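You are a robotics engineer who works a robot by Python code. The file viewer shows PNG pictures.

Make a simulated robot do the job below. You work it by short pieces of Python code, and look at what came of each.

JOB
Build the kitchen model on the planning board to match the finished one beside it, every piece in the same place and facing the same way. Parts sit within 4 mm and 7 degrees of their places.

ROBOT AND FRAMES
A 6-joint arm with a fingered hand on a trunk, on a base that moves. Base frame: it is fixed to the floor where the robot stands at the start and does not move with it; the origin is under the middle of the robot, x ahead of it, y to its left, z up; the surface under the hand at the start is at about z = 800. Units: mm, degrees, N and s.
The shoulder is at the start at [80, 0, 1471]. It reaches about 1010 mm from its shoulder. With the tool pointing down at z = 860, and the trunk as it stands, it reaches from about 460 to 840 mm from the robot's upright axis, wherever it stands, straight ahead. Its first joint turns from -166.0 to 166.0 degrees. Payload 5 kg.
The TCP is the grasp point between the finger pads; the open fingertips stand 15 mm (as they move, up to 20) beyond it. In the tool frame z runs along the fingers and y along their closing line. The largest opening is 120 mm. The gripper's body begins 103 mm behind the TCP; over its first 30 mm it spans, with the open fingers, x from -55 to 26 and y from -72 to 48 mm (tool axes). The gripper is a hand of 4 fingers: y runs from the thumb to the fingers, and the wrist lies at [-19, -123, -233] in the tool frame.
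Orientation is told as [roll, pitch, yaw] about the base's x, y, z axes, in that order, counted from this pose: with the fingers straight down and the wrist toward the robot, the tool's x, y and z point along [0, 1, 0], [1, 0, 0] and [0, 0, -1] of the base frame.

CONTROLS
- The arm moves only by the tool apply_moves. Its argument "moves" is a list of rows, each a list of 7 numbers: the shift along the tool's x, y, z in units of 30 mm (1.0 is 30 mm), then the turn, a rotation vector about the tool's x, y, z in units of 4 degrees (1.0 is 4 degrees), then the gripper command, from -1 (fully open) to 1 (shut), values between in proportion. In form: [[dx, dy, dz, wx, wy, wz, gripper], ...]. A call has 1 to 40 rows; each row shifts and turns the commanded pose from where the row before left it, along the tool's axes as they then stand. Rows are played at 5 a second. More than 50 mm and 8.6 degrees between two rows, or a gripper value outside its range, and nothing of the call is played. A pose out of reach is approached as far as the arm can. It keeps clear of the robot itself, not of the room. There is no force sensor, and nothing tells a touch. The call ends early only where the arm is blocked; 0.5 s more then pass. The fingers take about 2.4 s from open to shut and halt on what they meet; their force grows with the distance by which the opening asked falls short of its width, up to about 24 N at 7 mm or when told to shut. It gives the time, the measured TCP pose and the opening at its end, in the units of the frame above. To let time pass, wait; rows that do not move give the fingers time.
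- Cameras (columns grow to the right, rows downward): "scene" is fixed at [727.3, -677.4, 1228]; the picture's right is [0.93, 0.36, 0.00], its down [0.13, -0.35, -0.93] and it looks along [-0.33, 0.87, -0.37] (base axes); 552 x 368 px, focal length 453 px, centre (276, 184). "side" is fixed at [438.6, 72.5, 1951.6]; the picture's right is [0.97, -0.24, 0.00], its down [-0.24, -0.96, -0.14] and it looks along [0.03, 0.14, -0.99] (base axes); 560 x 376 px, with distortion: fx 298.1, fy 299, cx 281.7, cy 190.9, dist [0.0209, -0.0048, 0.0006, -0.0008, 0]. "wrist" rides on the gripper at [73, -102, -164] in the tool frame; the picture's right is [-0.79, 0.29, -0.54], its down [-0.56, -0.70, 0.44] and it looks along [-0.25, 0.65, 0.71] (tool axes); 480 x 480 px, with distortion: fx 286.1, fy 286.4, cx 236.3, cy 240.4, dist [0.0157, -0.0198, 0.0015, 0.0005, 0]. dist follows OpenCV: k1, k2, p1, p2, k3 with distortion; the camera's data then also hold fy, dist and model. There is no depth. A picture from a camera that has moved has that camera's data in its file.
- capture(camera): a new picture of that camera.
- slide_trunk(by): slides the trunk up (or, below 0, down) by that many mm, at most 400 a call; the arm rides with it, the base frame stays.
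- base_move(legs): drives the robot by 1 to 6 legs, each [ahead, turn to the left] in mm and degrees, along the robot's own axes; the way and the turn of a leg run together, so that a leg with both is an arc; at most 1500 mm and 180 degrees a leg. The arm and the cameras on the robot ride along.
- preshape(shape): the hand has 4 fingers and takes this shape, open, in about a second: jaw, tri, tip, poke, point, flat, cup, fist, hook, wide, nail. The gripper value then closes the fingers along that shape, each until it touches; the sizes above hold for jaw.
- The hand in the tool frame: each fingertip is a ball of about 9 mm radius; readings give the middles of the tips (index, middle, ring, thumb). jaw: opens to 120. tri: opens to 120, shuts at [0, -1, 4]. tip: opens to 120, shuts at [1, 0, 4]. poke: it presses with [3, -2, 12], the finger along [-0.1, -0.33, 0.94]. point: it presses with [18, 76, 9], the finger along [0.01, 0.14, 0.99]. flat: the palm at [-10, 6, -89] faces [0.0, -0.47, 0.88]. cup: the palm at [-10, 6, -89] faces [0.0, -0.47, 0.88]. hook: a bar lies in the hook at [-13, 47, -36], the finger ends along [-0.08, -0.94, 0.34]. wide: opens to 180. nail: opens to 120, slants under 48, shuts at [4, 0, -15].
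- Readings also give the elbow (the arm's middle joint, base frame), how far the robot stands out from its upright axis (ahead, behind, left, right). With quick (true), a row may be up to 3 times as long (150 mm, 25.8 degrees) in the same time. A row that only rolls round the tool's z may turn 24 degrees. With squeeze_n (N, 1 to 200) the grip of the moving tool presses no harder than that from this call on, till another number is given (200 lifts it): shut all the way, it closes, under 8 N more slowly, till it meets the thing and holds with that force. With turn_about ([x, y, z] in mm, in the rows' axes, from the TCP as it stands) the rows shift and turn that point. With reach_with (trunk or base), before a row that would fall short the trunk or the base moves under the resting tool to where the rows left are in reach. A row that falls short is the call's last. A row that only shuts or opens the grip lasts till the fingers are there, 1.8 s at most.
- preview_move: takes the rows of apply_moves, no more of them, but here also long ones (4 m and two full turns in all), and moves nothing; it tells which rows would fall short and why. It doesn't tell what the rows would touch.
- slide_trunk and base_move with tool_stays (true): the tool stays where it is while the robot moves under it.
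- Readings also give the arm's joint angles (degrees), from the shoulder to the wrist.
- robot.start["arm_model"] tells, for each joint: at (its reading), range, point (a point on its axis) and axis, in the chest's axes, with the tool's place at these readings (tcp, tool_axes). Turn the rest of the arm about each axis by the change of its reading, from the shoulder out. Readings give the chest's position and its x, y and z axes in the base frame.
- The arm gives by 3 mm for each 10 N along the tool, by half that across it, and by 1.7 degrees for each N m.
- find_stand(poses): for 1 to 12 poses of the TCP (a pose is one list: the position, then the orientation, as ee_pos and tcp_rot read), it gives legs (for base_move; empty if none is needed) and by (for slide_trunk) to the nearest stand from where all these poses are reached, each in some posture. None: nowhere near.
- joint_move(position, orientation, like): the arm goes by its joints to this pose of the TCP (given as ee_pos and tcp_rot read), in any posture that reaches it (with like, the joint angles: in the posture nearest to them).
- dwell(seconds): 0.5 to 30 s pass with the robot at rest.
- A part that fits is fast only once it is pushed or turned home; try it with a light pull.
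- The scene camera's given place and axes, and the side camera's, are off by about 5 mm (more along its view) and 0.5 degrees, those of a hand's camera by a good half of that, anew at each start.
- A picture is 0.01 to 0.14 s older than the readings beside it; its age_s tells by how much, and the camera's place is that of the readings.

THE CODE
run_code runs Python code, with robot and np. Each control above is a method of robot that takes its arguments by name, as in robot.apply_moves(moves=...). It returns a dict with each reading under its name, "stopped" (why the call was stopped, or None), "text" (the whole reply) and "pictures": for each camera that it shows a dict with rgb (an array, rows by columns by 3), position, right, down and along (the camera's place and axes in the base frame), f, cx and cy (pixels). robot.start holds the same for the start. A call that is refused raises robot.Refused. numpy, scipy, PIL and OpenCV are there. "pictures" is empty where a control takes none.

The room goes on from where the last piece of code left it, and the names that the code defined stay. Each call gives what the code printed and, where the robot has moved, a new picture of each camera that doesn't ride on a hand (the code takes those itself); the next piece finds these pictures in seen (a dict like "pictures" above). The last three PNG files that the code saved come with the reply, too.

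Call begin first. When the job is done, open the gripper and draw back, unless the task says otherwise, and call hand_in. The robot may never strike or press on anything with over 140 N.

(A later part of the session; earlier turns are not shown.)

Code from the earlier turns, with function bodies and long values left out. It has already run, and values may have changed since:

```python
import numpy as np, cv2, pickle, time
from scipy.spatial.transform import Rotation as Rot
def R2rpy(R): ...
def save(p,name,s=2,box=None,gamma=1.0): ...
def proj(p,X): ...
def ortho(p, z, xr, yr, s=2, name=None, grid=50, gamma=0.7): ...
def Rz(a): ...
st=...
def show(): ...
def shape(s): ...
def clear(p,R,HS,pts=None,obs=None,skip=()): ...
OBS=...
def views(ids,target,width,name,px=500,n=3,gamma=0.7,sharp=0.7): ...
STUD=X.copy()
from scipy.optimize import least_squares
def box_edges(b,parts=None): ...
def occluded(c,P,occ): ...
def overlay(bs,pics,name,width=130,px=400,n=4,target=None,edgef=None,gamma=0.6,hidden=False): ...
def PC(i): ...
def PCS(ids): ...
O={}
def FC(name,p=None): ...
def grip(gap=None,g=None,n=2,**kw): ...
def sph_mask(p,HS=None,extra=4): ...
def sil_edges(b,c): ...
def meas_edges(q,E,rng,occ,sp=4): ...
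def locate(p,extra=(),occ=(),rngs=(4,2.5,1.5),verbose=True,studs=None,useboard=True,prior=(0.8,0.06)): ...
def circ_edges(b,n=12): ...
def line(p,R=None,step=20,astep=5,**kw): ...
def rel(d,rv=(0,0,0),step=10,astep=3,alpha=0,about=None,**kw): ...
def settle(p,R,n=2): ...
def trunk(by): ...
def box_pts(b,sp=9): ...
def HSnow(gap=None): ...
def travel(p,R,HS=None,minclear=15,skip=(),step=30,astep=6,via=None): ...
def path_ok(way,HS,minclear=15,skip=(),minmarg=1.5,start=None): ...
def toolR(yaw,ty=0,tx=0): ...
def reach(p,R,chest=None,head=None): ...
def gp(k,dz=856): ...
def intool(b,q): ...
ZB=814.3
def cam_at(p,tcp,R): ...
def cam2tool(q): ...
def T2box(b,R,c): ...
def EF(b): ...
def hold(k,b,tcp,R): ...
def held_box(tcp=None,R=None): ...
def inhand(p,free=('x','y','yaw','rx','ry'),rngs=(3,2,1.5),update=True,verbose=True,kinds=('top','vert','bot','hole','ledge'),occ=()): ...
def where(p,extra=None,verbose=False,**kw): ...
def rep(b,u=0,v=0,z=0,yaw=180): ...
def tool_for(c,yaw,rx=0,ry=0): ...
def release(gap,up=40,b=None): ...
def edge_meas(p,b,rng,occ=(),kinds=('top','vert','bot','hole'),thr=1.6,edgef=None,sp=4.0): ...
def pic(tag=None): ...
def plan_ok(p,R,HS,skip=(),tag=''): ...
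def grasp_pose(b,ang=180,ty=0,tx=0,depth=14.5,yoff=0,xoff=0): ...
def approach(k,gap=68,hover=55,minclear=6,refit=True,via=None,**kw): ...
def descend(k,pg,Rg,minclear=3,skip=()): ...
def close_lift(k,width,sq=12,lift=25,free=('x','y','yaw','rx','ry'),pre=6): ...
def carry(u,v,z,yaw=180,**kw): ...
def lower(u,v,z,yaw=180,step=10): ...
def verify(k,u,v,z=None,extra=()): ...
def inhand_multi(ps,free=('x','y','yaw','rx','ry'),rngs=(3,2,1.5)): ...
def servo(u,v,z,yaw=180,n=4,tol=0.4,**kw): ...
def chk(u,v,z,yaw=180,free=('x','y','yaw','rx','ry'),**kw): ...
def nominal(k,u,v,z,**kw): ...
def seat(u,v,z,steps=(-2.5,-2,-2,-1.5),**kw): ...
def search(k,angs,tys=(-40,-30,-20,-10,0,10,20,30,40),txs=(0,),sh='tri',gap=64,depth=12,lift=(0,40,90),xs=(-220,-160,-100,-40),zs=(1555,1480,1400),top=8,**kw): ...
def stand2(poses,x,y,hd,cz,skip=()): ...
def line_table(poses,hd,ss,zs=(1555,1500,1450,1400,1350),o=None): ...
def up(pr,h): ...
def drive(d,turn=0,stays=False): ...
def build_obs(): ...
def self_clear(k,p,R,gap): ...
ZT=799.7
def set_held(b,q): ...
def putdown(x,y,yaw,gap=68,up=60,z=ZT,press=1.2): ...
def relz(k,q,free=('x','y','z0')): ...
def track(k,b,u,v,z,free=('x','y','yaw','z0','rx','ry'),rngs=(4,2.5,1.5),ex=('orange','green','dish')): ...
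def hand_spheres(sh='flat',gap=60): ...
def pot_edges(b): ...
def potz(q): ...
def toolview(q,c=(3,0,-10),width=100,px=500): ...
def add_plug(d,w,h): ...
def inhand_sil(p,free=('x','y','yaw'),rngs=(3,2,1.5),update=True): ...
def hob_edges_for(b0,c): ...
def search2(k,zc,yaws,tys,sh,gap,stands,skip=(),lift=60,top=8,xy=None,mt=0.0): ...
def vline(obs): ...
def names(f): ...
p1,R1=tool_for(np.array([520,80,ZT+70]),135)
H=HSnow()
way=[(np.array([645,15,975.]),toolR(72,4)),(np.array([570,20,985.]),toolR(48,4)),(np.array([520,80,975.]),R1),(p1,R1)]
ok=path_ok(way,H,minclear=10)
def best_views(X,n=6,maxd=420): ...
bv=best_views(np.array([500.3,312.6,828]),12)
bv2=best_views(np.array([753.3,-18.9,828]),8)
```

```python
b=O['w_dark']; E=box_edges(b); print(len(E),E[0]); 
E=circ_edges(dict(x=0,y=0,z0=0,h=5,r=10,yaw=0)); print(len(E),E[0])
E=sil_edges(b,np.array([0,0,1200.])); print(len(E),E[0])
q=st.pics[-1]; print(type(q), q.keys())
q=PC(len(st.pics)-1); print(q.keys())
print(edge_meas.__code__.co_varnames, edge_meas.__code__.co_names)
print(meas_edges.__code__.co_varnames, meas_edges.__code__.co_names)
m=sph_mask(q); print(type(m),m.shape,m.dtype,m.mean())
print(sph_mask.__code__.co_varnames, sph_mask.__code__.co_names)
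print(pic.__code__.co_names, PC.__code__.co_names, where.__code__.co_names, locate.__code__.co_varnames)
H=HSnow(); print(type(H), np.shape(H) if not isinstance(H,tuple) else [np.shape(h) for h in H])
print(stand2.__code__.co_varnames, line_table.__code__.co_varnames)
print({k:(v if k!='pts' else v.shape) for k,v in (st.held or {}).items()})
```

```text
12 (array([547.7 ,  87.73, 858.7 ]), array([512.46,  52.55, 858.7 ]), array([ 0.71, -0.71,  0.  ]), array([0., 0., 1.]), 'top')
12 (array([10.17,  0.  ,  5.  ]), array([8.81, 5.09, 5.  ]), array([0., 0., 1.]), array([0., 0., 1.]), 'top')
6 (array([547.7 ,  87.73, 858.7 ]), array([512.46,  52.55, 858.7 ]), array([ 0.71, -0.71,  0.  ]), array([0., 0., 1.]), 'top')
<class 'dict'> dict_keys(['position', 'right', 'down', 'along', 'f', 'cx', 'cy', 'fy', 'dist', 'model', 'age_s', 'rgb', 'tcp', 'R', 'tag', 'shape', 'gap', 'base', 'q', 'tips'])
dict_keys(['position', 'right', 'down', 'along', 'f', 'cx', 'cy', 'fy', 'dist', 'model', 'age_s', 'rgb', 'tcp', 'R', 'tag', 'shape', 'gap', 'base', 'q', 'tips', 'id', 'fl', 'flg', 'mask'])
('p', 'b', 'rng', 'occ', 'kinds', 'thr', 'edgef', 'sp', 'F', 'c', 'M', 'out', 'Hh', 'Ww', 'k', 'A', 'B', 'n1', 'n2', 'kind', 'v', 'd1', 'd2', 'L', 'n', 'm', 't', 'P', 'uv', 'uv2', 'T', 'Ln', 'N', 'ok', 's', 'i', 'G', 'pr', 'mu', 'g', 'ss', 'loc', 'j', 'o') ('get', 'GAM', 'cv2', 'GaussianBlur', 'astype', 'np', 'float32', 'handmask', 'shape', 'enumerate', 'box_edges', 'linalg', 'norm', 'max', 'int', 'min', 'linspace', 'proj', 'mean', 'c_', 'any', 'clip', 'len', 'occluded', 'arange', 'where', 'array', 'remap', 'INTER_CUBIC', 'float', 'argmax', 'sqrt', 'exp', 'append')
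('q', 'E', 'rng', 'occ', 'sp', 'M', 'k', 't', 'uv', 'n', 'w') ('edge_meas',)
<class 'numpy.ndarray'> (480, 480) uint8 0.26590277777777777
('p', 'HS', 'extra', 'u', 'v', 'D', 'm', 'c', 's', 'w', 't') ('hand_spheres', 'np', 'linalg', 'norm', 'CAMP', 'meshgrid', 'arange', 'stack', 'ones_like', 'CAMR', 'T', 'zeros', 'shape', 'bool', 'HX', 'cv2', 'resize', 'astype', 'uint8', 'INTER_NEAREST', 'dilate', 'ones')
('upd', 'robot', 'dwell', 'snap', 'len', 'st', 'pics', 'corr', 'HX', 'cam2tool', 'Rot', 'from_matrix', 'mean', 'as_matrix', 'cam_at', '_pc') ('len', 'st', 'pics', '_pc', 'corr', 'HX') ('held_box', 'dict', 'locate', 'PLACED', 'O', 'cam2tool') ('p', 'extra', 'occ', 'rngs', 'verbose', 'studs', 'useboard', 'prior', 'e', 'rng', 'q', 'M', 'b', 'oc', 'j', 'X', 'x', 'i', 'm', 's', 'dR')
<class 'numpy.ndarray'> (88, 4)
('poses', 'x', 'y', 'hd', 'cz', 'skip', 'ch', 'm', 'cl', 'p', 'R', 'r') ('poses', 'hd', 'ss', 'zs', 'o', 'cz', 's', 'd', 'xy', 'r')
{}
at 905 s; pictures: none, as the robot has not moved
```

```python
import cv2
from PIL import Image, ImageDraw
SDIM=dict(rs=13.3,hs=8.0,H=54.0,rb=13.5,hb=5.0,rt=3.3)
def s_axis(b): return np.array([np.sin(np.radians(b.get('ax',0))),np.sin(np.radians(b.get('ay',0))),0.])+np.array([0,0,np.sqrt(1-np.sin(np.radians(b.get('ax',0)))**2-np.sin(np.radians(b.get('ay',0)))**2)])
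def s_parts(b):
    D={**SDIM,**{k:b[k] for k in SDIM if k in b}}; a=s_axis(b); c=np.array([b['x'],b['y'],b['z0']])
    return a,[('seat',c+a*(D['H']-D['hs']/2),D['rs'],D['hs']/2,1.2),('foot',c+a*D['hb']/2,D['rb'],D['hb']/2,0.5),('stem',c+a*(D['H']-D['hs']+D['hb'])/2,D['rt'],(D['H']-D['hs']-D['hb'])/2,0.1)]
def s_pts(b,C,n=40):
    a,parts=s_parts(b); out=[]
    for nm,c,r,hh,rho in parts:
        w=(c-C)/np.linalg.norm(c-C); e1=np.cross(w,a); e1/=np.linalg.norm(e1); e2=np.cross(w,e1)
        if nm=='stem':
            for s in (1,-1):
                for t in np.linspace(-0.7,0.9,8): out.append((nm,c+a*hh*t+s*e1*r,s*e1))
            continue
        for t in (np.arange(n)+.5)*2*np.pi/n:
            d=e1*np.cos(t)+e2*np.sin(t); dp=d-a*(d@a); P=c+(r-rho)*dp/np.linalg.norm(dp)+(hh-rho)*np.sign(d@a)*a+rho*d
            w2=(P-C)/np.linalg.norm(P-C); d2=d-w2*(d@w2); d2/=np.linalg.norm(d2); dp=d2-a*(d2@a)
            P=c+(r-rho)*dp/np.linalg.norm(dp)+(hh-rho)*np.sign(d@a)*a+rho*d2
            out.append((nm,P,d2))
    return out
def ray_cyl(C,P,c,a,r,hh):
    ts=np.linspace(0.5,0.995,160)[:,None]; X=C+(P-C)*ts-c; z=X@a; rr=np.linalg.norm(X-z[:,None]*a,axis=1)
    return np.any((abs(z)<hh)&(rr<r))
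def s_meas(q,b,rng,occ=(),extra=2):
    C=q['position']; rgb=cv2.GaussianBlur(q['rgb'].astype(np.float32),(0,0),0.6)
    red=(rgb[...,0]-rgb[...,1]); lum=rgb.mean(2); a,parts=s_parts(b); out=[]
    if 'tcp' in q:
        HS=hand_spheres(q['shape'],q['gap']) if q['shape'] in('tip','tri','jaw','nail','flat') else np.zeros((0,4))
        HW=q['tcp']+HS[:,:3]@q['R'].T
    for k,(nm,P,d) in enumerate(s_pts(b,C)):
        if any(n2!=nm and ray_cyl(C,P+d*1.0,c,a,r+1.5,hh+1.5) for n2,c,r,hh,rho in parts): continue
        if nm=='stem' and ray_cyl(C,C+(P-C)*1.3,parts[1][1],a,parts[1][2]+1.5,parts[1][3]+1.5): continue
        if nm=='foot' and False: continue
        if 'tcp' in q and len(HS):
            w=(P-C)/np.linalg.norm(P-C); t=(HW-C)@w; dist=np.linalg.norm(HW-C-t[:,None]*w,axis=1)
            if np.any((dist<HS[:,3]+extra)&(t<np.linalg.norm(P-C)+3)): continue
        if len(occ) and occluded(C,P[None],occ)[0]: continue
        uv=np.ravel(proj(q,P)); u2=np.ravel(proj(q,P+d)); N=u2-uv; sc=np.linalg.norm(N); N/=sc
        if not(4<uv[0]<rgb.shape[1]-5 and 4<uv[1]<rgb.shape[0]-5): continue
        s=np.arange(-rng-1,rng+1.01,0.25); G=(uv[None]+s[:,None]*N[None]).astype(np.float32)
        F=red if nm=='seat' else lum
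        pr=cv2.remap(F,G[None,:,0],G[None,:,1],cv2.INTER_CUBIC)[0]; g=(pr[8:]-pr[:-8])/2; g=-g if nm=='seat' else g; ss=s[4:-4]
        j=np.argmax(g)
        if g[j]<(6 if nm=='seat' else 4) or j==0 or j==len(g)-1: continue
        w=np.clip(g-0.6*g[j],0,None)*(abs(ss-ss[j])<1.5); o=(w*ss).sum()/w.sum()
        out.append((k,uv+o*N,N,1.0 if nm!='stem' else 0.7))
    return out
def s_fit(b,qs,free=('x','y'),rngs=(6,4,2.5,2),occ=(),verbose=True,prior={},extra=2):
    b={**SDIM,'ax':0,'ay':0,**b}; b0=dict(b)
    for rng in rngs:
        Ms=[s_meas(q,b,rng,occ,extra) for q in qs]
        def f(x):
            bb={**b,**dict(zip(free,x))}; r=[]
            for q,M in zip(qs,Ms):
                if not M: continue
                S=s_pts(bb,q['position']); uv=np.atleast_2d(proj(q,np.array([S[m[0]][1] for m in M])))
                r+=[(uv[i]-m[1])@m[2]*m[3] for i,m in enumerate(M)]
            r+=[(bb[k]-b0[k])/prior[k]*0.3 for k in prior]
            return np.array(r)
        s=least_squares(f,[b[k] for k in free],loss='soft_l1',f_scale=0.4); b.update(dict(zip(free,s.x)))
    if verbose: print({k:round(float(b[k]),2) for k in free},'n',[len(M) for M in Ms],'mad %.2f'%np.median(abs(s.fun)))
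    b['_M']=None
    return b
def s_overlay(b,qs,name,width=80,px=400,n=4):
    ims=[]
    for q in qs:
        tg=np.array([b['x'],b['y'],b['z0']])+s_axis(b)*27; uv=np.ravel(proj(q,tg)); sc=q['f']/np.linalg.norm(tg-q['position']); hw=width*sc/2*1.15; z=px/(2*hw)
        A=np.array([[z,0,px/2-z*uv[0]],[0,z,px/2-z*uv[1]]]); im=cv2.warpAffine(q['rgb'],A,(px,px),flags=cv2.INTER_CUBIC); im=(255*(im/255.)**0.65).astype(np.uint8).copy()
        for nm,P,d in s_pts(b,q['position']):
            w=A@np.r_[np.ravel(proj(q,P)),1]; cv2.circle(im,(int(round(w[0])),int(round(w[1]))),1,(255,0,255),-1)
        for m in s_meas(q,b,2):
            w=A@np.r_[m[1],1]; cv2.circle(im,(int(round(w[0])),int(round(w[1]))),1,(0,255,0),-1)
        ims.append(im)
    while len(ims)%min(n,len(ims)): ims.append(np.zeros_like(ims[0]))
    n=min(n,len(ims)); Image.fromarray(np.vstack([np.hstack(ims[i:i+n]) for i in range(0,len(ims),n)])).save(name)
qs=PCS([88,252,247])
sA=s_fit(dict(x=500.3,y=312.6,z0=ZT),qs,free=('x','y','rs','hs','H','rb','hb','rt'),occ=[O['green'],O['dish']],prior=dict(hs=1,hb=1))
s_overlay(sA,qs,'o.png')
qs=PCS([257,34,33])
sB=s_fit(dict(x=753.3,y=-18.9,z0=ZT),qs,free=('x','y','rs','hs','H','rb','hb'),prior=dict(hs=1,hb=1))
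s_overlay(sB,qs,'o2.png')
```

```text
{'x': 500.3, 'y': 312.6, 'rs': 13.3, 'hs': 8.0, 'H': 54.0, 'rb': 13.5, 'hb': 5.0, 'rt': 3.3} n [0, 0, 0] mad 0.00
{'x': 753.3, 'y': -18.9, 'rs': 13.3, 'hs': 8.0, 'H': 54.0, 'rb': 13.5, 'hb': 5.0} n [0, 0, 0] mad 0.00
at 905 s; pictures: o.png, o2.png
```

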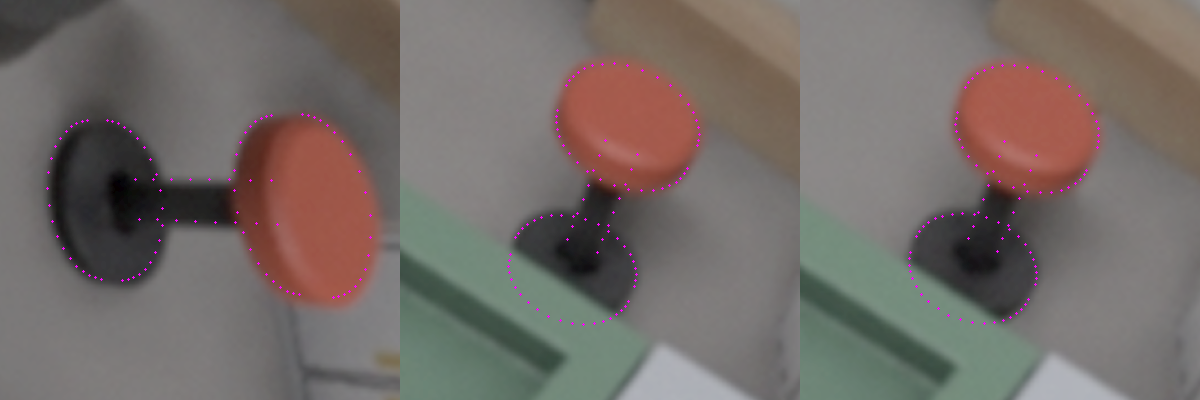

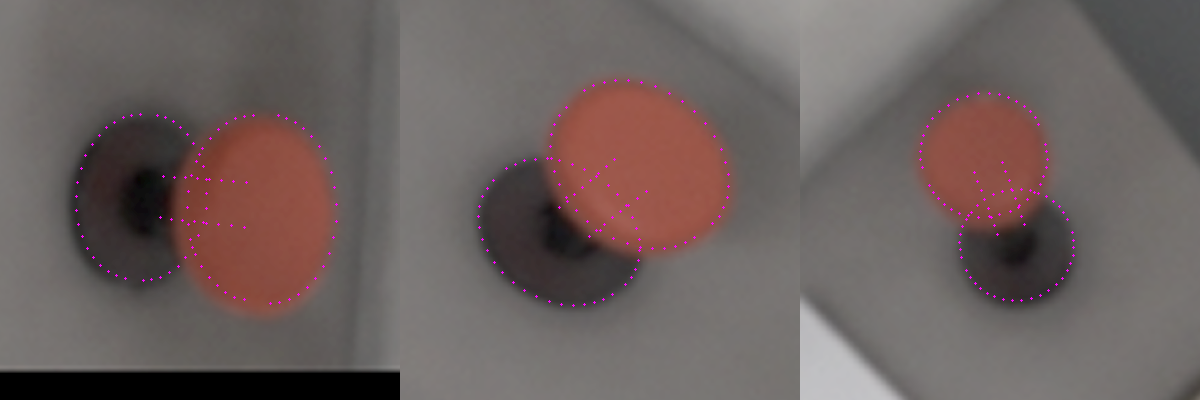

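```python
def s_meas(q,b,rng,occ=(),extra=2):
    C=q['position']; rgb=cv2.GaussianBlur(q['rgb'].astype(np.float32),(0,0),0.6)
    red=(rgb[...,0]-rgb[...,1]); lum=rgb.mean(2); a,parts=s_parts(b); out=[]; HS=[]
    if 'tcp' in q and q['shape'] in('tip','tri','jaw','nail','flat'):
        HS=hand_spheres(q['shape'],q['gap']); HW=q['tcp']+HS[:,:3]@q['R'].T
    for k,(nm,P,d) in enumerate(s_pts(b,C)):
        if any(n2!=nm and ray_cyl(C,P+d*1.0,c,a,r+1.5,hh+1.5) for n2,c,r,hh,rho in parts): continue
        if nm=='stem' and ray_cyl(C,C+(P-C)*1.3,parts[1][1],a,parts[1][2]+1.5,parts[1][3]+1.5): continue
        if len(HS):
            w=(P-C)/np.linalg.norm(P-C); t=(HW-C)@w; dist=np.linalg.norm(HW-C-t[:,None]*w,axis=1)
            if np.any((dist<HS[:,3]+extra)&(t<np.linalg.norm(P-C)+3)&(t>70)): continue
        if len(occ) and occluded(C,P[None],occ)[0]: continue
        uv=np.ravel(proj(q,P)); u2=np.ravel(proj(q,P+d)); N=u2-uv; sc=np.linalg.norm(N); N/=sc
        if not(4<uv[0]<rgb.shape[1]-5 and 4<uv[1]<rgb.shape[0]-5): continue
        s=np.arange(-rng-1,rng+1.01,0.25); G=(uv[None]+s[:,None]*N[None]).astype(np.float32)
        F=red if nm=='seat' else lum
        pr=cv2.remap(F,G[None,:,0],G[None,:,1],cv2.INTER_CUBIC)[0]; g=(pr[8:]-pr[:-8])/2; g=-g if nm=='seat' else g; ss=s[4:-4]
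        j=np.argmax(g)
        if g[j]<(5 if nm=='seat' else 3) or j==0 or j==len(g)-1: continue
        w=np.clip(g-0.6*g[j],0,None)*(abs(ss-ss[j])<1.5); o=(w*ss).sum()/w.sum()
        out.append((k,uv+o*N,N,1.0 if nm!='stem' else 0.7))
    return out
qs=PCS([88,252,247])
sA=s_fit(dict(x=500.3,y=312.6,z0=ZT),qs,free=('x','y','rs','hs','H','rb','hb','rt'),occ=[O['green'],O['dish']],prior=dict(hs=1,hb=1))
s_overlay(sA,qs,'o.png')
qs=PCS([257,34,33])
sB=s_fit(dict(x=753.3,y=-18.9,z0=ZT),qs,free=('x','y','rs','hs','H','rb','hb'),prior=dict(hs=1,hb=1))
s_overlay(sB,qs,'o2.png')
for i in (88,252,247): s_fit(sA,PCS([i]),free=('x','y','H','hs','rs','rb'),occ=[O['green'],O['dish']])
for i in (257,34,33): s_fit(sB,PCS([i]),free=('x','y','H','hs','rs','rb'))
```

```text
{'x': 499.54, 'y': 312.48, 'rs': 13.34, 'hs': 9.43, 'H': 55.68, 'rb': 13.63, 'hb': 7.16, 'rt': 3.48} n [82, 61, 64] mad 0.19
{'x': 753.86, 'y': -19.58, 'rs': 13.81, 'hs': 9.88, 'H': 51.71, 'rb': 14.78, 'hb': 0.52} n [70, 68, 46] mad 0.32
{'x': 499.5, 'y': 312.42, 'H': 55.4, 'hs': 8.97, 'rs': 13.64, 'rb': 13.59} n [82] mad 0.17
{'x': 499.81, 'y': 312.58, 'H': 55.83, 'hs': 9.87, 'rs': 13.14, 'rb': 13.61} n [61] mad 0.13
{'x': 499.7, 'y': 312.59, 'H': 55.62, 'hs': 9.96, 'rs': 13.1, 'rb': 13.61} n [64] mad 0.13
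{'x': 753.25, 'y': -19.98, 'H': 52.88, 'hs': 9.82, 'rs': 13.73, 'rb': 14.65} n [70] mad 0.25
{'x': 753.35, 'y': -19.23, 'H': 53.57, 'hs': 10.32, 'rs': 13.55, 'rb': 14.22} n [68] mad 0.17
{'x': 752.75, 'y': -18.62, 'H': 52.35, 'hs': 8.59, 'rs': 14.01, 'rb': 14.78} n [47] mad 0.10
at 905 s; pictures: o.png, o2.png
```

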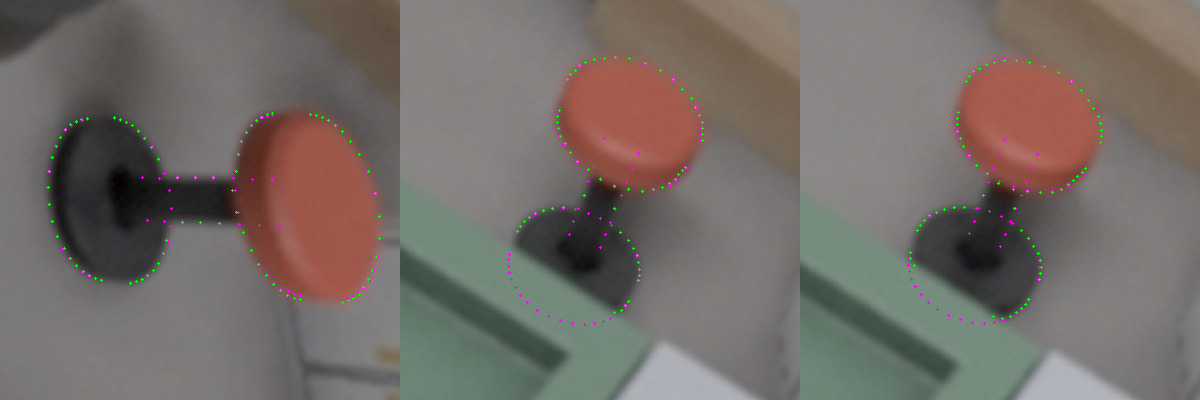

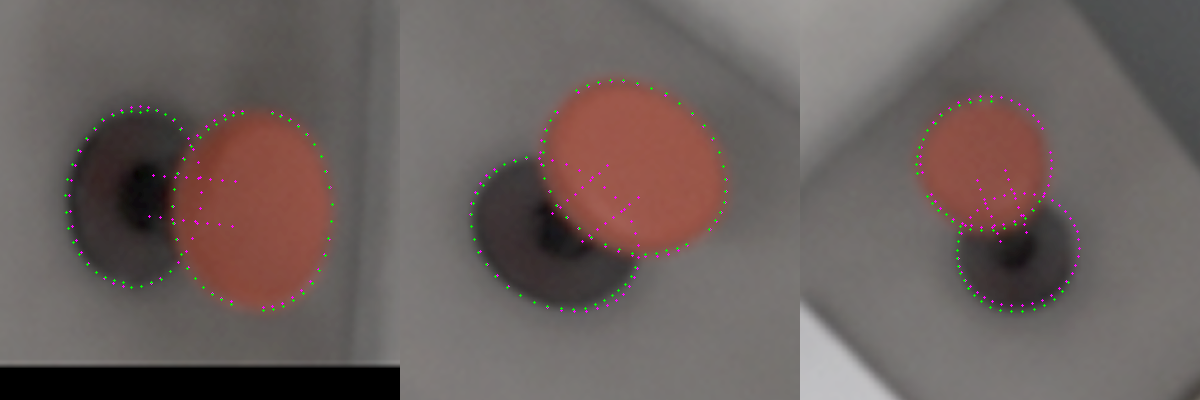

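```python
SDIM=dict(rs=13.5,hs=9.3,H=55.4,rb=13.6,hb=6.6,rt=3.45)
sA=s_fit(dict(x=499.6,y=312.5,z0=ZT),PCS([88,252,247]),occ=[O['green'],O['dish']])
sB=s_fit(dict(x=753.3,y=-19.2,z0=ZT),PCS([257,34,33]))
O['stoolA'].update(x=sA['x'],y=sA['y'],h=55.4,d=27,w=27); O['stoolB'].update(x=sB['x'],y=sB['y'],h=55.4,d=27,w=27); build_obs()
def tips_of(sh,gap):
    H=hand_spheres(sh,gap); return H
for sh in ('tri','tip'):
    H=hand_spheres(sh,42); print(sh, np.round(H[np.argsort(-H[:,2])[:4]],1).tolist())
    res_=[]
    for yaw in range(-100,101,10):
        for ty in (-20,-10,0,10,20,30):
            R=toolR(yaw,ty); ct=np.array([-3,0,4.5]) if sh=='tri' else np.array([1,0,4.2])
            p=np.array([sB['x'],sB['y'],850.5])-R@ct
            c=min([clear(p+[0,0,h],R,H,skip=('stoolB',)) for h in (0,40,80)],key=lambda t:t[0]); m=min(reach(p+[0,0,h],R)[0] if isinstance(reach(p,R),tuple) else reach(p+[0,0,h],R) for h in (0,80))
            res_.append((round(float(c[0]),1),c[1],yaw,ty,np.round(m,1)))
    res_.sort(key=lambda t:-t[0])
    for r_ in res_[:14]: print(r_)
```

```text
{'x': 499.64, 'y': 312.42} n [82, 61, 64] mad 0.22
{'x': 752.1, 'y': -19.34} n [69, 66, 45] mad 0.59
tri [[-11.0, 30.0, 4.5, 9.5], [11.0, 30.0, 4.5, 9.5], [0.0, -30.0, 4.5, 9.5], [0.0, -31.1, -1.6, 10.0]]
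Traceback (most recent call last):
  File "code110", line 14, in <module>
    c=min([clear(p+[0,0,h],R,H,skip=('stoolB',)) for h in (0,40,80)],key=lambda t:t[0]); m=min(reach(p+[0,0,h],R)[0] if isinstance(reach(p,R),tuple) else reach(p+[0,0,h],R) for h in (0,80))
                                                                                           ~~~^^^^^^^^^^^^^^^^^^^^^^^^^^^^^^^^^^^^^^^^^^^^^^^^^^^^^^^^^^^^^^^^^^^^^^^^^^^^^^^^^^^^^^^^^^^^^^^
TypeError: '<' not supported between instances of 'NoneType' and 'NoneType'
at 905 s; pictures: none, as the robot has not moved
```

```python
print(reach(st.cp,st.cR))
def mg(p,R,**k):
    r=reach(p,R,**k)
    if r is None: return -99.
    if isinstance(r,tuple):
        for e in r:
            if e is None: return -99.
        for e in r:
            if np.ndim(e)==0: return float(e)
    return float(r)
sB=dict(sB,x=753.2,y=-19.3)
O['stoolB'].update(x=sB['x'],y=sB['y']); build_obs()
for sh in ('tri','tip'):
    H=hand_spheres(sh,42); print(sh, np.round(H[np.argsort(-H[:,2])[:4]],1).tolist())
    res_=[]
    for yaw in range(-100,101,10):
        for ty in (-20,-10,0,10,20,30):
            R=toolR(yaw,ty); ct=np.array([0,0,4.5])
            p=np.array([sB['x'],sB['y'],850.5])-R@ct
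            c=min([clear(p+[0,0,h],R,H,skip=('stoolB',)) for h in (0,40,80)],key=lambda t:t[0]); m=min(mg(p+[0,0,h],R) for h in (0,80))
            res_.append((round(float(c[0]),1),c[1],yaw,ty,round(m,1)))
    res_.sort(key=lambda t:-t[0])
    for r_ in res_[:14]: print(r_)
```

```text
(array([ -5.99,   2.97,   0.  , 105.31,  35.6 , -94.2 , -59.98]), np.True_, np.float64(17.973158894323586), array([[  92.65,  123.82, 1578.3 ],
       [  92.64,  123.84, 1473.3 ],
       [  98.46,  121.35, 1351.33],
       [ 147.76,  100.57, 1068.79],
       [ 254.02,   55.42, 1066.07],
       [ 455.98,  -30.36, 1138.65],
       [ 483.74,    2.01, 1083.16]]))
tri [[-11.0, 30.0, 4.5, 9.5], [11.0, 30.0, 4.5, 9.5], [0.0, -30.0, 4.5, 9.5], [0.0, -31.1, -1.6, 10.0]]
(25.8, 'room', -60, 30, 1.0)
(25.1, 'room', -60, 20, 1.0)
(21.3, 'room', -50, 20, 1.0)
(20.8, 'room', -60, 10, 1.0)
(20.2, 'panel', -70, 20, 1.0)
(20.2, 'rtall', -50, 30, 1.0)
(15.9, 'rtall', -40, 30, 1.0)
(15.8, 'panel', -70, 30, 1.0)
(15.4, 'room', -70, 10, 1.0)
(13.6, 'room', 70, -20, 1.0)
(12.9, 'room', -40, 20, 1.0)
(12.6, 'room', -50, 10, 1.0)
(12.2, 'rtall', 80, -20, 1.0)
(11.8, 'panel', -80, 20, 1.0)
tip [[0.0, 30.0, 4.5, 9.5], [0.0, -30.0, 4.5, 9.5], [0.0, -31.1, -1.6, 10.0], [0.0, 31.5, -2.0, 9.9]]
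(34.5, 'room', -60, 20, 1.0)
(30.7, 'room', -60, 10, 1.0)
(29.8, 'room', -50, 20, 1.0)
(28.1, 'rtall', -60, 30, 1.0)
(21.6, 'room', -50, 10, 1.0)
(20.3, 'room', -40, 20, 1.0)
(20.2, 'panel', -70, 20, 1.0)
(20.2, 'rtall', -50, 30, 1.0)
(15.9, 'rtall', -40, 30, 1.0)
(15.8, 'panel', -70, 30, 1.0)
(15.4, 'room', -70, 10, 1.0)
(13.6, 'room', 70, -20, 1.0)
(13.1, 'room', -40, 10, 1.0)
(13.0, 'room', -50, 0, 1.0)
at 905 s; pictures: none, as the robot has not moved
```

```python
def mg(p,R,**k):
    r=reach(p,R,**k)
    if r is None or r[0] is None or not r[1]: return -99.
    return float(r[2])
travel(np.array([505,55,985.]),toolR(10,5),minclear=10); 
print(clear(st.cp,st.cR,hand_spheres('tri',120)))
shape('tri'); grip(44); show()
H=HSnow()
Rg=toolR(-60,11); pg=np.array([sB['x'],sB['y'],850.6])-Rg@np.array([0,0,4.5])
for h in (0,40,80,120): plan_ok(pg+[0,0,h],Rg,H,skip=('stoolB',))
print(R2rpy(Rg), pg)
```

```text
(np.float64(29.63317580067462), 'panel')
t 909.8 p [505.5, 53.0, 986.0] rot [4.8, 0.0, 10.1] gap 45.3 q [-5.2, -2.7, 0.0, 125.4, 23.2, -92.5, -25.0] base [24.8, 160.7, -29.1] chestz 1473.2
 clear 21.5 room marg 40.2
 clear 21.5 room marg 39.8
 clear 21.5 room marg 40.1
 clear 21.5 room marg 36.6
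[ 11.   0. -60.] [752.46 -19.73 855.02]
at 910 s; pictures: scene, side
```

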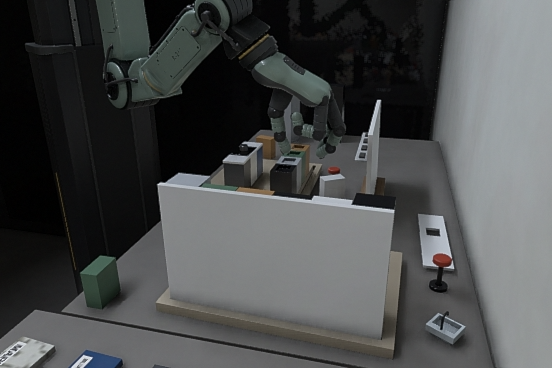

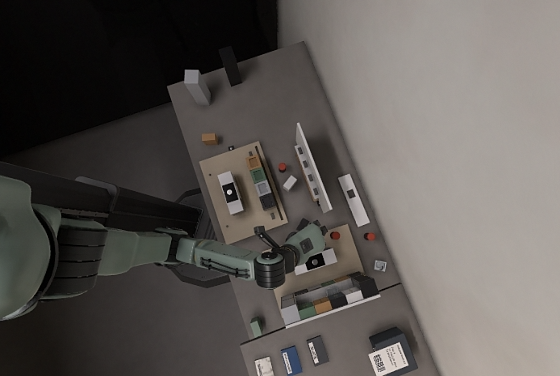

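```python
travel(pg+[0,0,110],Rg,minclear=14); q1=pic()
line(pg+[0,0,45],Rg); settle(pg+[0,0,45],Rg); q2=pic(); show()
sB1=s_fit(sB,[q1]); sB2=s_fit(sB,[q2]); s_fit(sB,[q2],free=('x','y','z0')); s_overlay(sB2,[q1,q2],'o.png'); save(q2,'w.png',2)
```

```text
t 916.9 p [753.3, -19.2, 900.8] rot [11.3, -0.2, -60.1] gap 45.3 q [-21.7, 24.6, 0.0, 72.8, -24.7, -67.3, 60.0] base [24.8, 160.7, -29.1] chestz 1473.2
{'x': 754.05, 'y': -17.55} n [54] mad 0.18
{'x': 753.51, 'y': -17.48} n [45] mad 0.19
{'x': 753.37, 'y': -16.92, 'z0': 801.11} n [45] mad 0.21
at 917 s; pictures: scene, side, o.png, w.png
```

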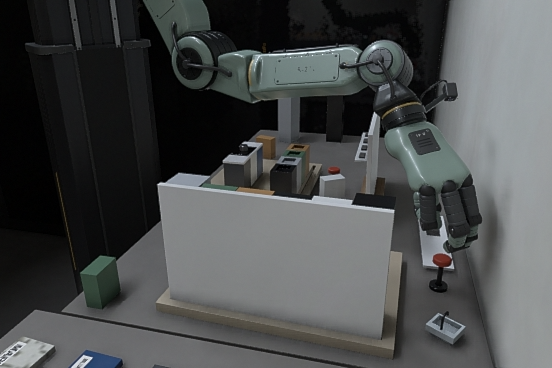

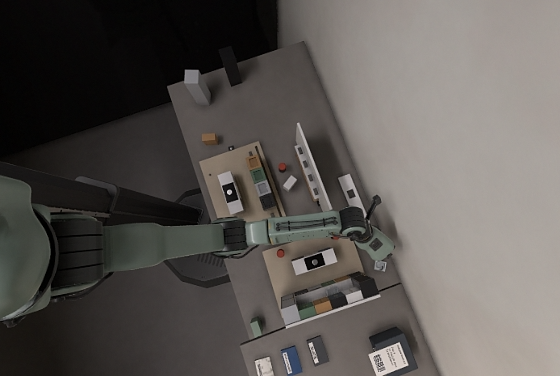

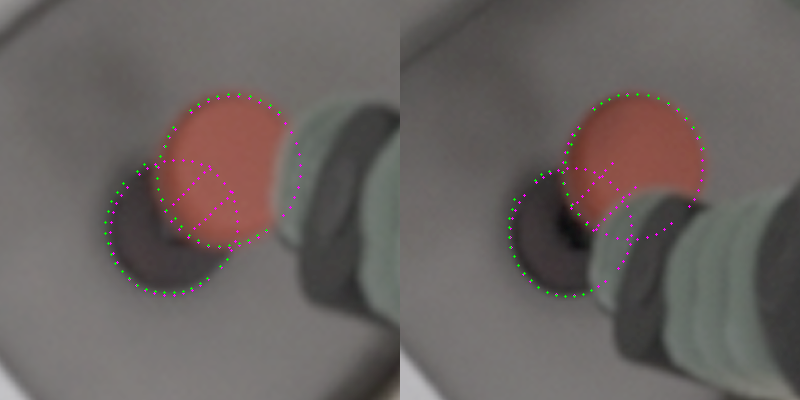

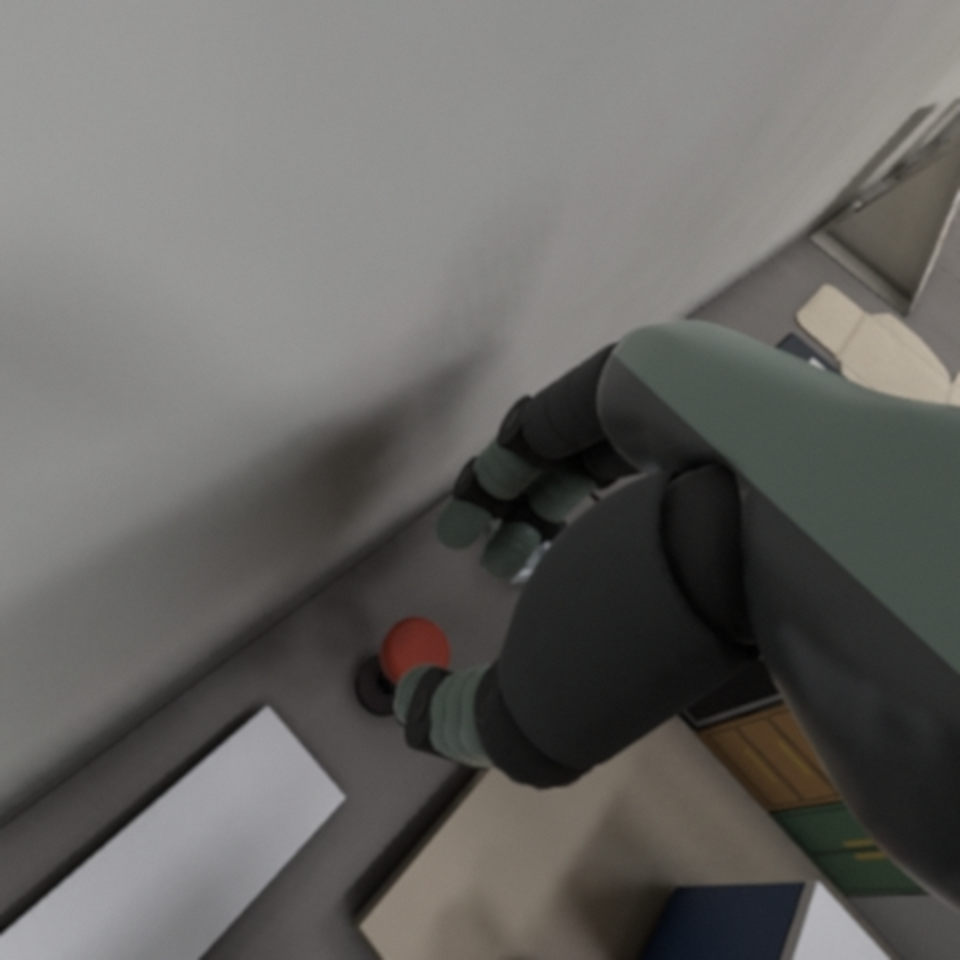

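```python
sB=sB2
pg=np.array([753.5,-17.4,850.6])-Rg@np.array([0,0,4.5])
line(pg+[0,0,20],Rg,step=10); line(pg,Rg,step=6); settle(pg,Rg); q=pic(); show()
print('tips',np.round((np.array(q['tips'])-q['tcp'])@q['R'],1) if q['tips'] is not None else None)
s1=s_fit(sB,[q],free=('x','y','z0'))
cs=np.array([s1['x'],s1['y'],s1['z0']+50.8]); print('seat in tool',((cs-q['tcp'])@q['R']).round(1))
s_overlay(s1,[q],'o.png',px=600,width=100)
```

```text
t 921.5 p [752.9, -17.9, 854.8] rot [10.8, 0.0, -60.1] gap 45.3 q [-21.9, 25.2, 0.0, 64.3, -26.7, -60.7, 63.9] base [24.8, 160.7, -29.1] chestz 1473.2
tips [[-766.8 -413.   718.3]
 [-785.1 -423.3  716.2]
 [-836.2 -401.   776.5]
 [-806.9 -363.8  712.7]]
{'x': 754.38, 'y': -17.52, 'z0': 798.4} n [44] mad 0.16
seat in tool [0.8 0.2 5.9]
at 922 s; pictures: scene, side, o.png
```

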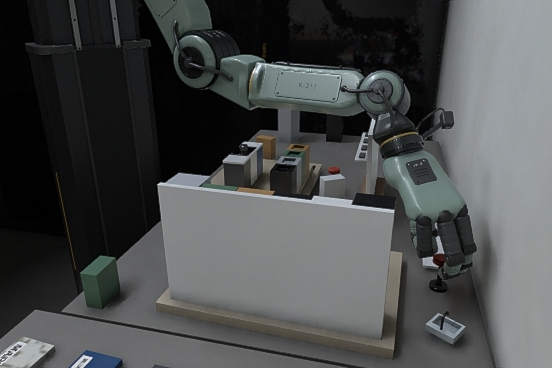

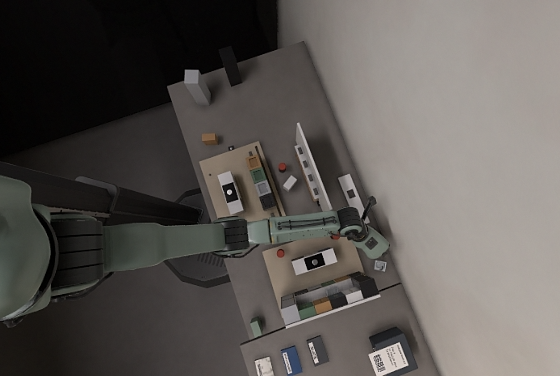

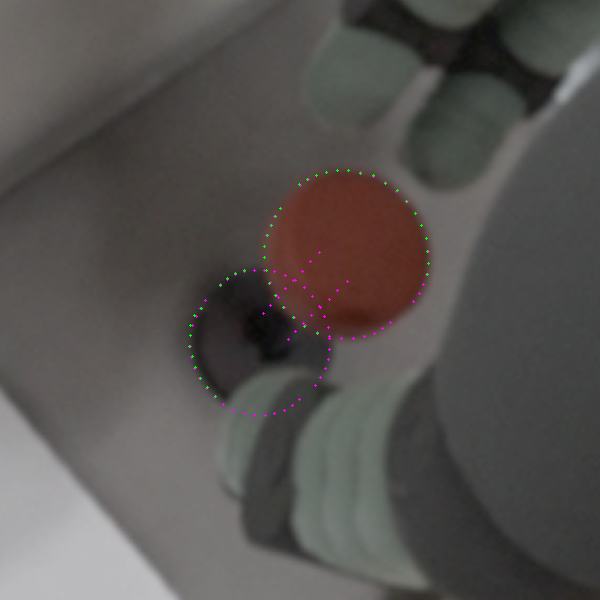

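```python
print(np.round(q['tips'],1).tolist())
grip(32); grip(g=1,squeeze_n=6,n=4); q=pic(); show(); print(np.round(q['tips'],1).tolist())
s2=s_fit(s1,[q],free=('x','y','ax','ay'))
rel([0,0,8],step=4); rel([0,0,17],step=8); q2=pic(); show(); print(np.round(q2['tips'],1).tolist())
s3=s_fit(dict(s2,z0=s2['z0']+25),[q2],free=('x','y','z0','ax','ay'))
s_overlay(s2,[q],'o.png',px=600,width=100); s_overlay(s3,[q2],'o2.png',px=600,width=100)
```

```text
[[10.5, 31.2, 5.5], [-10.5, 31.0, 4.1], [-33.1, -7.8, -64.7], [0.0, -31.6, 3.5]]
t 925.1 p [752.9, -17.9, 854.9] rot [10.9, 0.0, -60.1] gap 22.0 q [-21.9, 25.2, 0.0, 64.3, -26.6, -60.7, 63.9] base [24.8, 160.7, -29.1] chestz 1473.2
[[10.8, 19.2, 4.1], [-10.8, 18.1, 4.3], [-32.7, -6.0, -76.0], [-0.2, -21.3, 3.1]]
{'x': 755.94, 'y': -16.14, 'ax': -1.92, 'ay': -0.73} n [39] mad 0.25
t 927.3 p [751.8, -17.4, 878.5] rot [10.8, 0.0, -60.1] gap 22.5 q [-22.0, 24.8, 0.0, 69.0, -25.7, -64.6, 61.9] base [24.8, 160.7, -29.1] chestz 1473.2
[[11.1, 19.2, 5.2], [-10.8, 18.1, 4.3], [-32.6, -5.7, -77.9], [1.0, -21.0, 2.5]]
code108:4: RuntimeWarning: invalid value encountered in sqrt
  def s_axis(b): return np.array([np.sin(np.radians(b.get('ax',0))),np.sin(np.radians(b.get('ay',0))),0.])+np.array([0,0,np.sqrt(1-np.sin(np.radians(b.get('ax',0)))**2-np.sin(np.radians(b.get('ay',0)))**2)])
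{'x': 753.66, 'y': -14.09, 'z0': 825.0, 'ax': -1.19, 'ay': -0.78} n [41] mad 0.17
at 927 s; pictures: scene, side, o.png, o2.png
```

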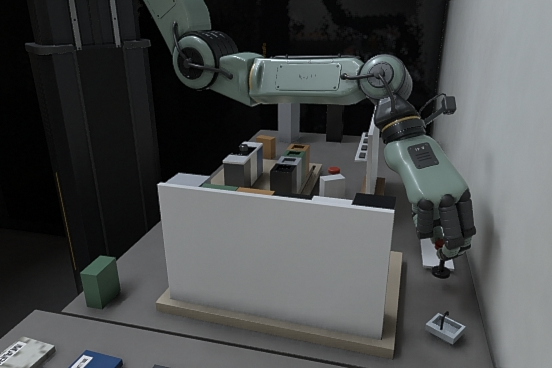

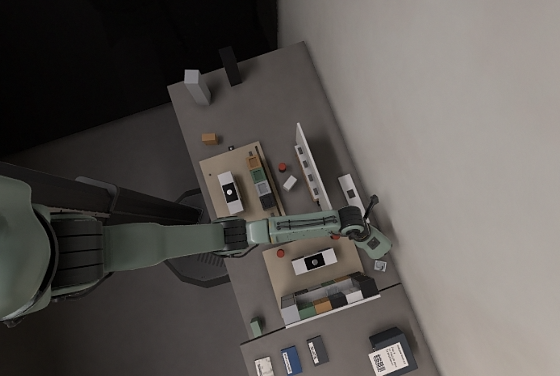

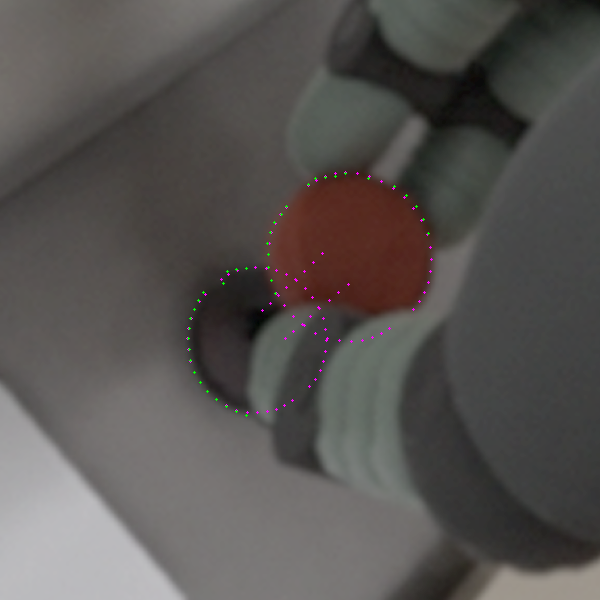

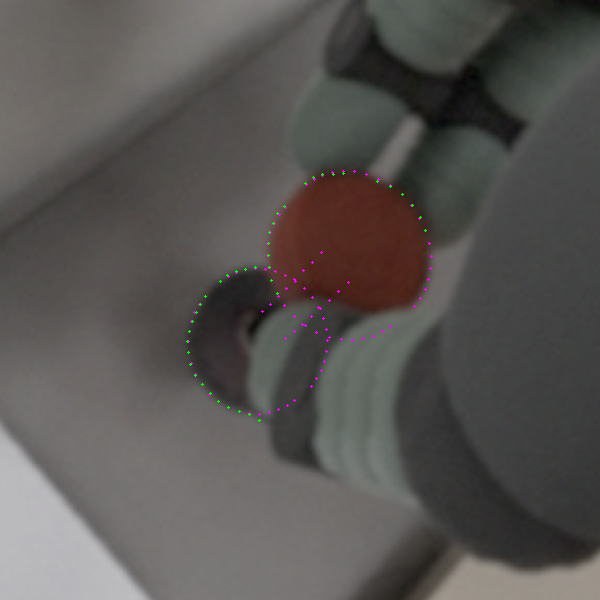

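```python
def s_tool(b,q):
    c=np.array([b['x'],b['y'],b['z0']]); return (c-q['tcp'])@q['R'], s_axis(b)@q['R']
def s_world(ct,at,p,R):
    c=p+R@ct; a=R@at; return {**SDIM,'x':c[0],'y':c[1],'z0':c[2],'ax':np.degrees(np.arcsin(a[0])),'ay':np.degrees(np.arcsin(a[1]))}
sa=s_fit(dict(s2,z0=ZT),[q],free=('x','y','ax','ay')); ct,at=s_tool(sa,q); print(ct.round(2),at.round(3),(ct+at*50.8).round(1))
zl=ZT+q2['tcp'][2]-q['tcp'][2]
sb=s_fit(dict(s3,z0=zl),[q2],free=('x','y','ax','ay')); ct2,at2=s_tool(sb,q2); print(ct2.round(2),at2.round(3),(ct2+at2*50.8).round(1))
SH=dict(ct=ct2,at=at2)
hold('stoolB',dict(O['stoolB'],x=sb['x'],y=sb['y'],z0=sb['z0']),q2['tcp'],q2['R']); build_obs(); print('stoolB' in OBS, held_box())
def stool_pose(c,yaw,ty=11):
    R=toolR(yaw,ty); a=R@SH['at']; ax=np.cross(a,[0,0,1.]); R=Rot.from_rotvec(ax).as_matrix()@R
    return np.array(c)-R@SH['ct'],R
for j in (9,10):
  for yaw in (-60,-30,0,30):
    pr=stool_pose([STUD[j][0],STUD[j][1],ZB],yaw)
    print(j,yaw,clear(pr[0],pr[1],HSnow(),skip=('board',)))
pr=stool_pose([STUD[10][0],STUD[10][1],ZB],-10)
line_table([pr,up(pr,100)],-29.1,(0,-100,-200,-300,-400,-450),zs=(1555,1500,1473,1400))
print(st.r.get('base'),[k for k in st.r])
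```

```text
{'x': 755.79, 'y': -15.65, 'ax': -2.04, 'ay': -0.4} n [40] mad 0.23
[-6.39 -0.73 55.02] [ 0.15 -0.01 -0.99] [ 1.5 -1.3  4.8]
{'x': 753.81, 'y': -14.62, 'ax': -1.1, 'ay': -1.16} n [41] mad 0.19
[-6.87 -1.32 54.93] [ 0.16  0.01 -0.99] [ 1.3 -0.9  4.8]
False {'x': np.float64(755.3333477253268), 'y': np.float64(-14.884680758645104), 'yaw': np.float64(0.1197827101085126), 'd': 27, 'w': 27, 'h': 55.4, 'z0': np.float64(824.7289439542366), 'rx': np.float64(0.08327810626582793), 'ry': np.float64(-0.1030287593988232)}
9 -60 (np.float64(9.26698157236939), 'top_isl')
9 -30 (np.float64(6.979708539025053), 'top_isl')
9 0 (np.float64(0.8445912977024488), 'top_isl')
9 30 (np.float64(2.1211139965719443), 'top_isl')
10 -60 (np.float64(13.167138098322027), 'table')
10 -30 (np.float64(13.167138098322027), 'table')
10 0 (np.float64(13.167138098322027), 'table')
10 30 (np.float64(5.59886023604267), 'top_isl')
  z\s         0     -100     -200     -300     -400     -450
Traceback (most recent call last):
  File "code116", line 18, in <module>
    line_table([pr,up(pr,100)],-29.1,(0,-100,-200,-300,-400,-450),zs=(1555,1500,1473,1400))
    ~~~~~~~~~~^^^^^^^^^^^^^^^^^^^^^^^^^^^^^^^^^^^^^^^^^^^^^^^^^^^^^^^^^^^^^^^^^^^^^^^^^^^^^
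  File "code53", line 15, in line_table
    xy=o+d*Rz(hd)[:2,0]; r=stand2(poses,xy[0],xy[1],hd,cz); s+='       --' if r is None else ' %4.0f/%3.0f'%r
                           ~~~~~~^^^^^^^^^^^^^^^^^^^^^^^^^
  File "code53", line 5, in stand2
    r=reach(p,R,ch,hd)
ValueError: setting an array element with a sequence. The requested array has an inhomogeneous shape after 2 dimensions. The detected shape was (2, 3) + inhomogeneous part.
at 927 s; pictures: none, as the robot has not moved
```

```python
Hh=hand_spheres('tri',36)
for j in (9,10):
  out=[]
  for yaw in range(-100,101,15):
    pr=stool_pose([STUD[j][0],STUD[j][1],ZB],yaw)
    c=clear(pr[0],pr[1],Hh,skip=('board','table')); out.append('%d:%.0f'%(yaw,c[0]))
  print(j,out)
for j,yaw in ((10,-30),(9,60)):
    pr=stool_pose([STUD[j][0],STUD[j][1],ZB],yaw)
    print(j,yaw); line_table(up(pr,100),-29.1,(-100,-200,-300,-350,-400,-450),zs=(1555,1500,1473,1400))
print([k for k in st.r]); print(st.r['text'])
```

```text
9 ['-100:25', '-85:17', '-70:11', '-55:4', '-40:1', '-25:2', '-10:-4', '5:1', '20:5', '35:2', '50:5', '65:13', '80:21', '95:18']
10 ['-100:21', '-85:28', '-70:35', '-55:41', '-40:34', '-25:26', '-10:19', '5:12', '20:5', '35:1', '50:3', '65:-4', '80:-1', '95:6']
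10 -30
  z\s      -100     -200     -300     -350     -400     -450
 1555   -26/192  -11/192    4/192   11/192   18/192   25/192
 1500   -26/192  -11/192    3/192   10/192   17/192   25/192
 1473   -26/192  -11/192    4/192   11/192   18/192   25/192
 1400   -26/192   -9/192    6/192   13/192   20/192   26/192
9 60
  z\s      -100     -200     -300     -350     -400     -450
 1555    -9/149    3/149   16/149   20/149   20/149   22/149
 1500    -9/149    3/149   13/149   13/149   13/149   15/149
 1473    -9/149    3/149    9/149    9/149   10/149   12/149
 1400    -7/149    2/149   -0/149    0/149    2/149    4/149
['stopped', 'text', 't', 'ee_pos', 'tcp_rot', 'finger_gap', 'shape', 'fingertips', 'joint angles', 'elbow', 'trunk travel left (down, up)', 'robot x, y, heading', 'stands out', 'chest position', 'chest axes', 'pictures']
t: 927.3
ee_pos: [751.8, -17.4, 878.5]
tcp_rot: [10.8, 0.0, -60.1]
finger_gap: 22.5
shape: tri
fingertips: [[11.1, 19.2, 5.2], [-10.8, 18.1, 4.3], [-32.6, -5.7, -77.9], [1.0, -21.0, 2.5]]
joint angles: [-22.0, 24.8, 0.0, 69.0, -25.7, -64.6, 61.9]
elbow: [296.3, 102.1, 1119.4]
trunk travel left (down, up): [-750.0, 90.0]
robot x, y, heading: [24.8, 160.7, -29.1]
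stands out: [780.0, 296.0, 338.0, 338.0]
chest position: [23.0, 162.9, 1473.2]
chest axes: [[0.8747, -0.4846, -0.0001], [0.4846, 0.8747, -0.0001], [0.0001, 0.0, 1.0]]
at 927 s; pictures: none, as the robot has not moved
```

```python
line(st.cp+[-8,0,70],st.cR,step=15)
travel(np.array([600,-10,1010.]),toolR(-45,11),minclear=14,step=20,astep=4); show()
r=robot.capture(camera='side'); a=FC('side',r['pictures']['side'])
im=ortho(a,0,(-1100,500),(-600,1000),s=0.5,name='f.png',grid=200,gamma=0.4)
def drive_check(d,turn=0,n=12):
    H=HSnow(); b=np.array(st.r['robot x, y, heading']); out=[]
    for t in np.linspace(0,1,n):
        th=np.radians(turn*t); 
        loc=np.array([d*t,0,0.]) if abs(turn)<1e-6 else d/np.radians(turn)*np.array([np.sin(th),1-np.cos(th),0])
        B0=np.r_[b[:2],0]; B=B0+Rz(b[2])@loc; Rr=Rz(turn*t)
        out.append(clear(B+Rr@(st.cp-B0),Rr@st.cR,H))
    return min(out,key=lambda c:c[0])
print(drive_check(-400))
```

```text
t 930.8 p [599.4, -8.5, 1009.0] rot [11.1, 0.0, -44.9] gap 21.3 q [-15.1, 6.4, 0.0, 118.2, -10.3, -87.4, 31.7] base [24.8, 160.7, -29.1] chestz 1473.2
(np.float64(45.350256523146754), 'risl')
at 931 s; pictures: scene, side, f.png
```

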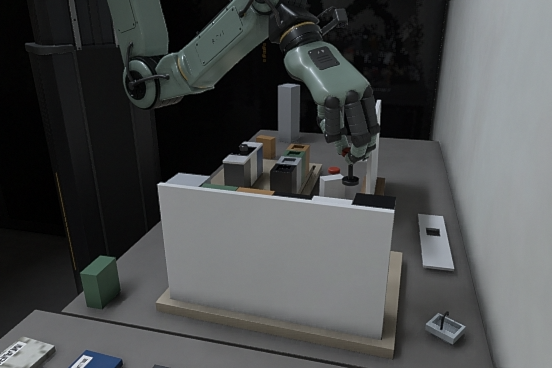

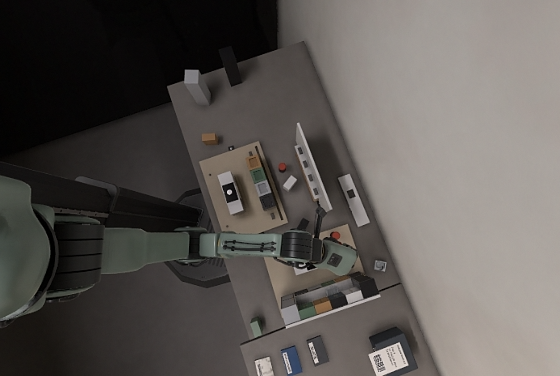

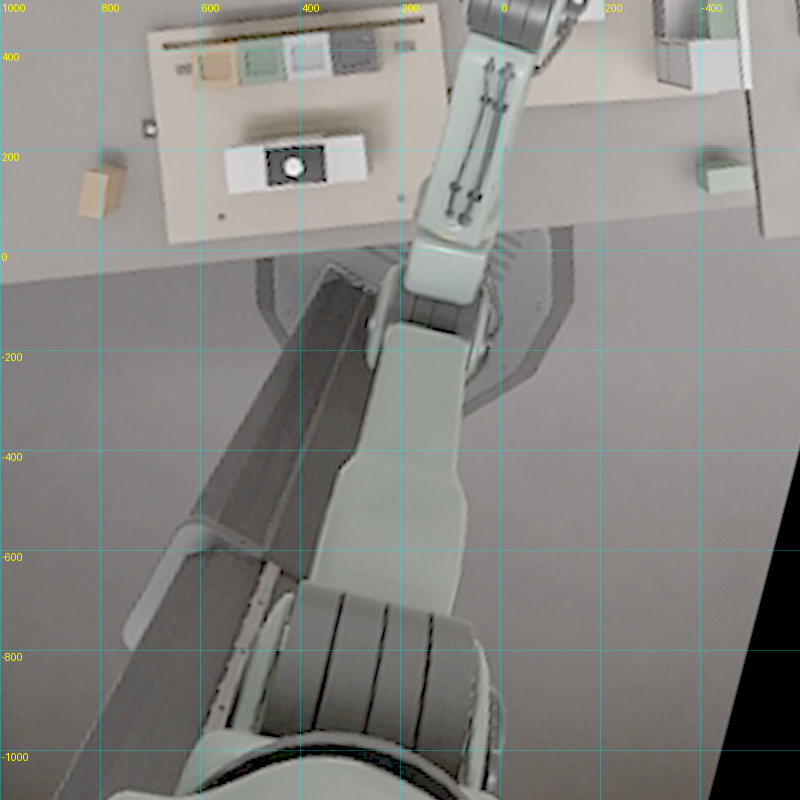

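```python
drive(-400); show()
def s_inhand(q,update=True,pz=0.4):
    b=s_world(SH['ct'],SH['at'],q['tcp'],q['R'])
    b=s_fit(b,[q],free=('x','y','ax','ay'),rngs=(3,2,1.5),verbose=False)
    ct,at=s_tool(b,q); print('in hand: foot',ct.round(2),'axis',at.round(3),'seat',(ct+at*50.8).round(1))
    if update: SH.update(ct=ct,at=at)
    return b
P10=np.array([STUD[10][0],STUD[10][1],ZB])
pr=stool_pose(P10+[-25,-25,35],-40); plan_ok(*pr,HSnow())
travel(pr[0],pr[1],minclear=10,step=20,astep=4); q=pic(); show()
b=s_inhand(q); s_overlay(b,[q],'o.png',px=700,width=130); save(q,'w.png',2)
```

```text
t 935.2 p [247.0, 181.9, 1009.1] rot [11.1, 0.2, -45.4] gap 21.4 q [-15.1, 6.5, 0.0, 118.1, -10.3, -87.5, 31.8] base [-327.7, 358.6, -29.8] chestz 1473.9
t 935.2 p [247.0, 181.9, 1009.1] rot [11.1, 0.2, -45.4] gap 21.4 q [-15.1, 6.5, 0.0, 118.1, -10.3, -87.5, 31.8] base [-327.7, 358.6, -29.8] chestz 1473.9
 clear 33.8 board marg 16.0
t 937.6 p [219.2, 119.6, 903.5] rot [9.1, -0.7, -39.9] gap 19.2 q [-4.1, 0.8, 0.0, 106.2, -1.8, -68.4, 17.6] base [-327.7, 358.6, -29.8] chestz 1473.9
in hand: foot [-6.67 -0.14 54.97] axis [ 0.17 -0.03 -0.99] seat [ 1.7 -1.6  4.9]
at 938 s; pictures: scene, side, o.png, w.png
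```

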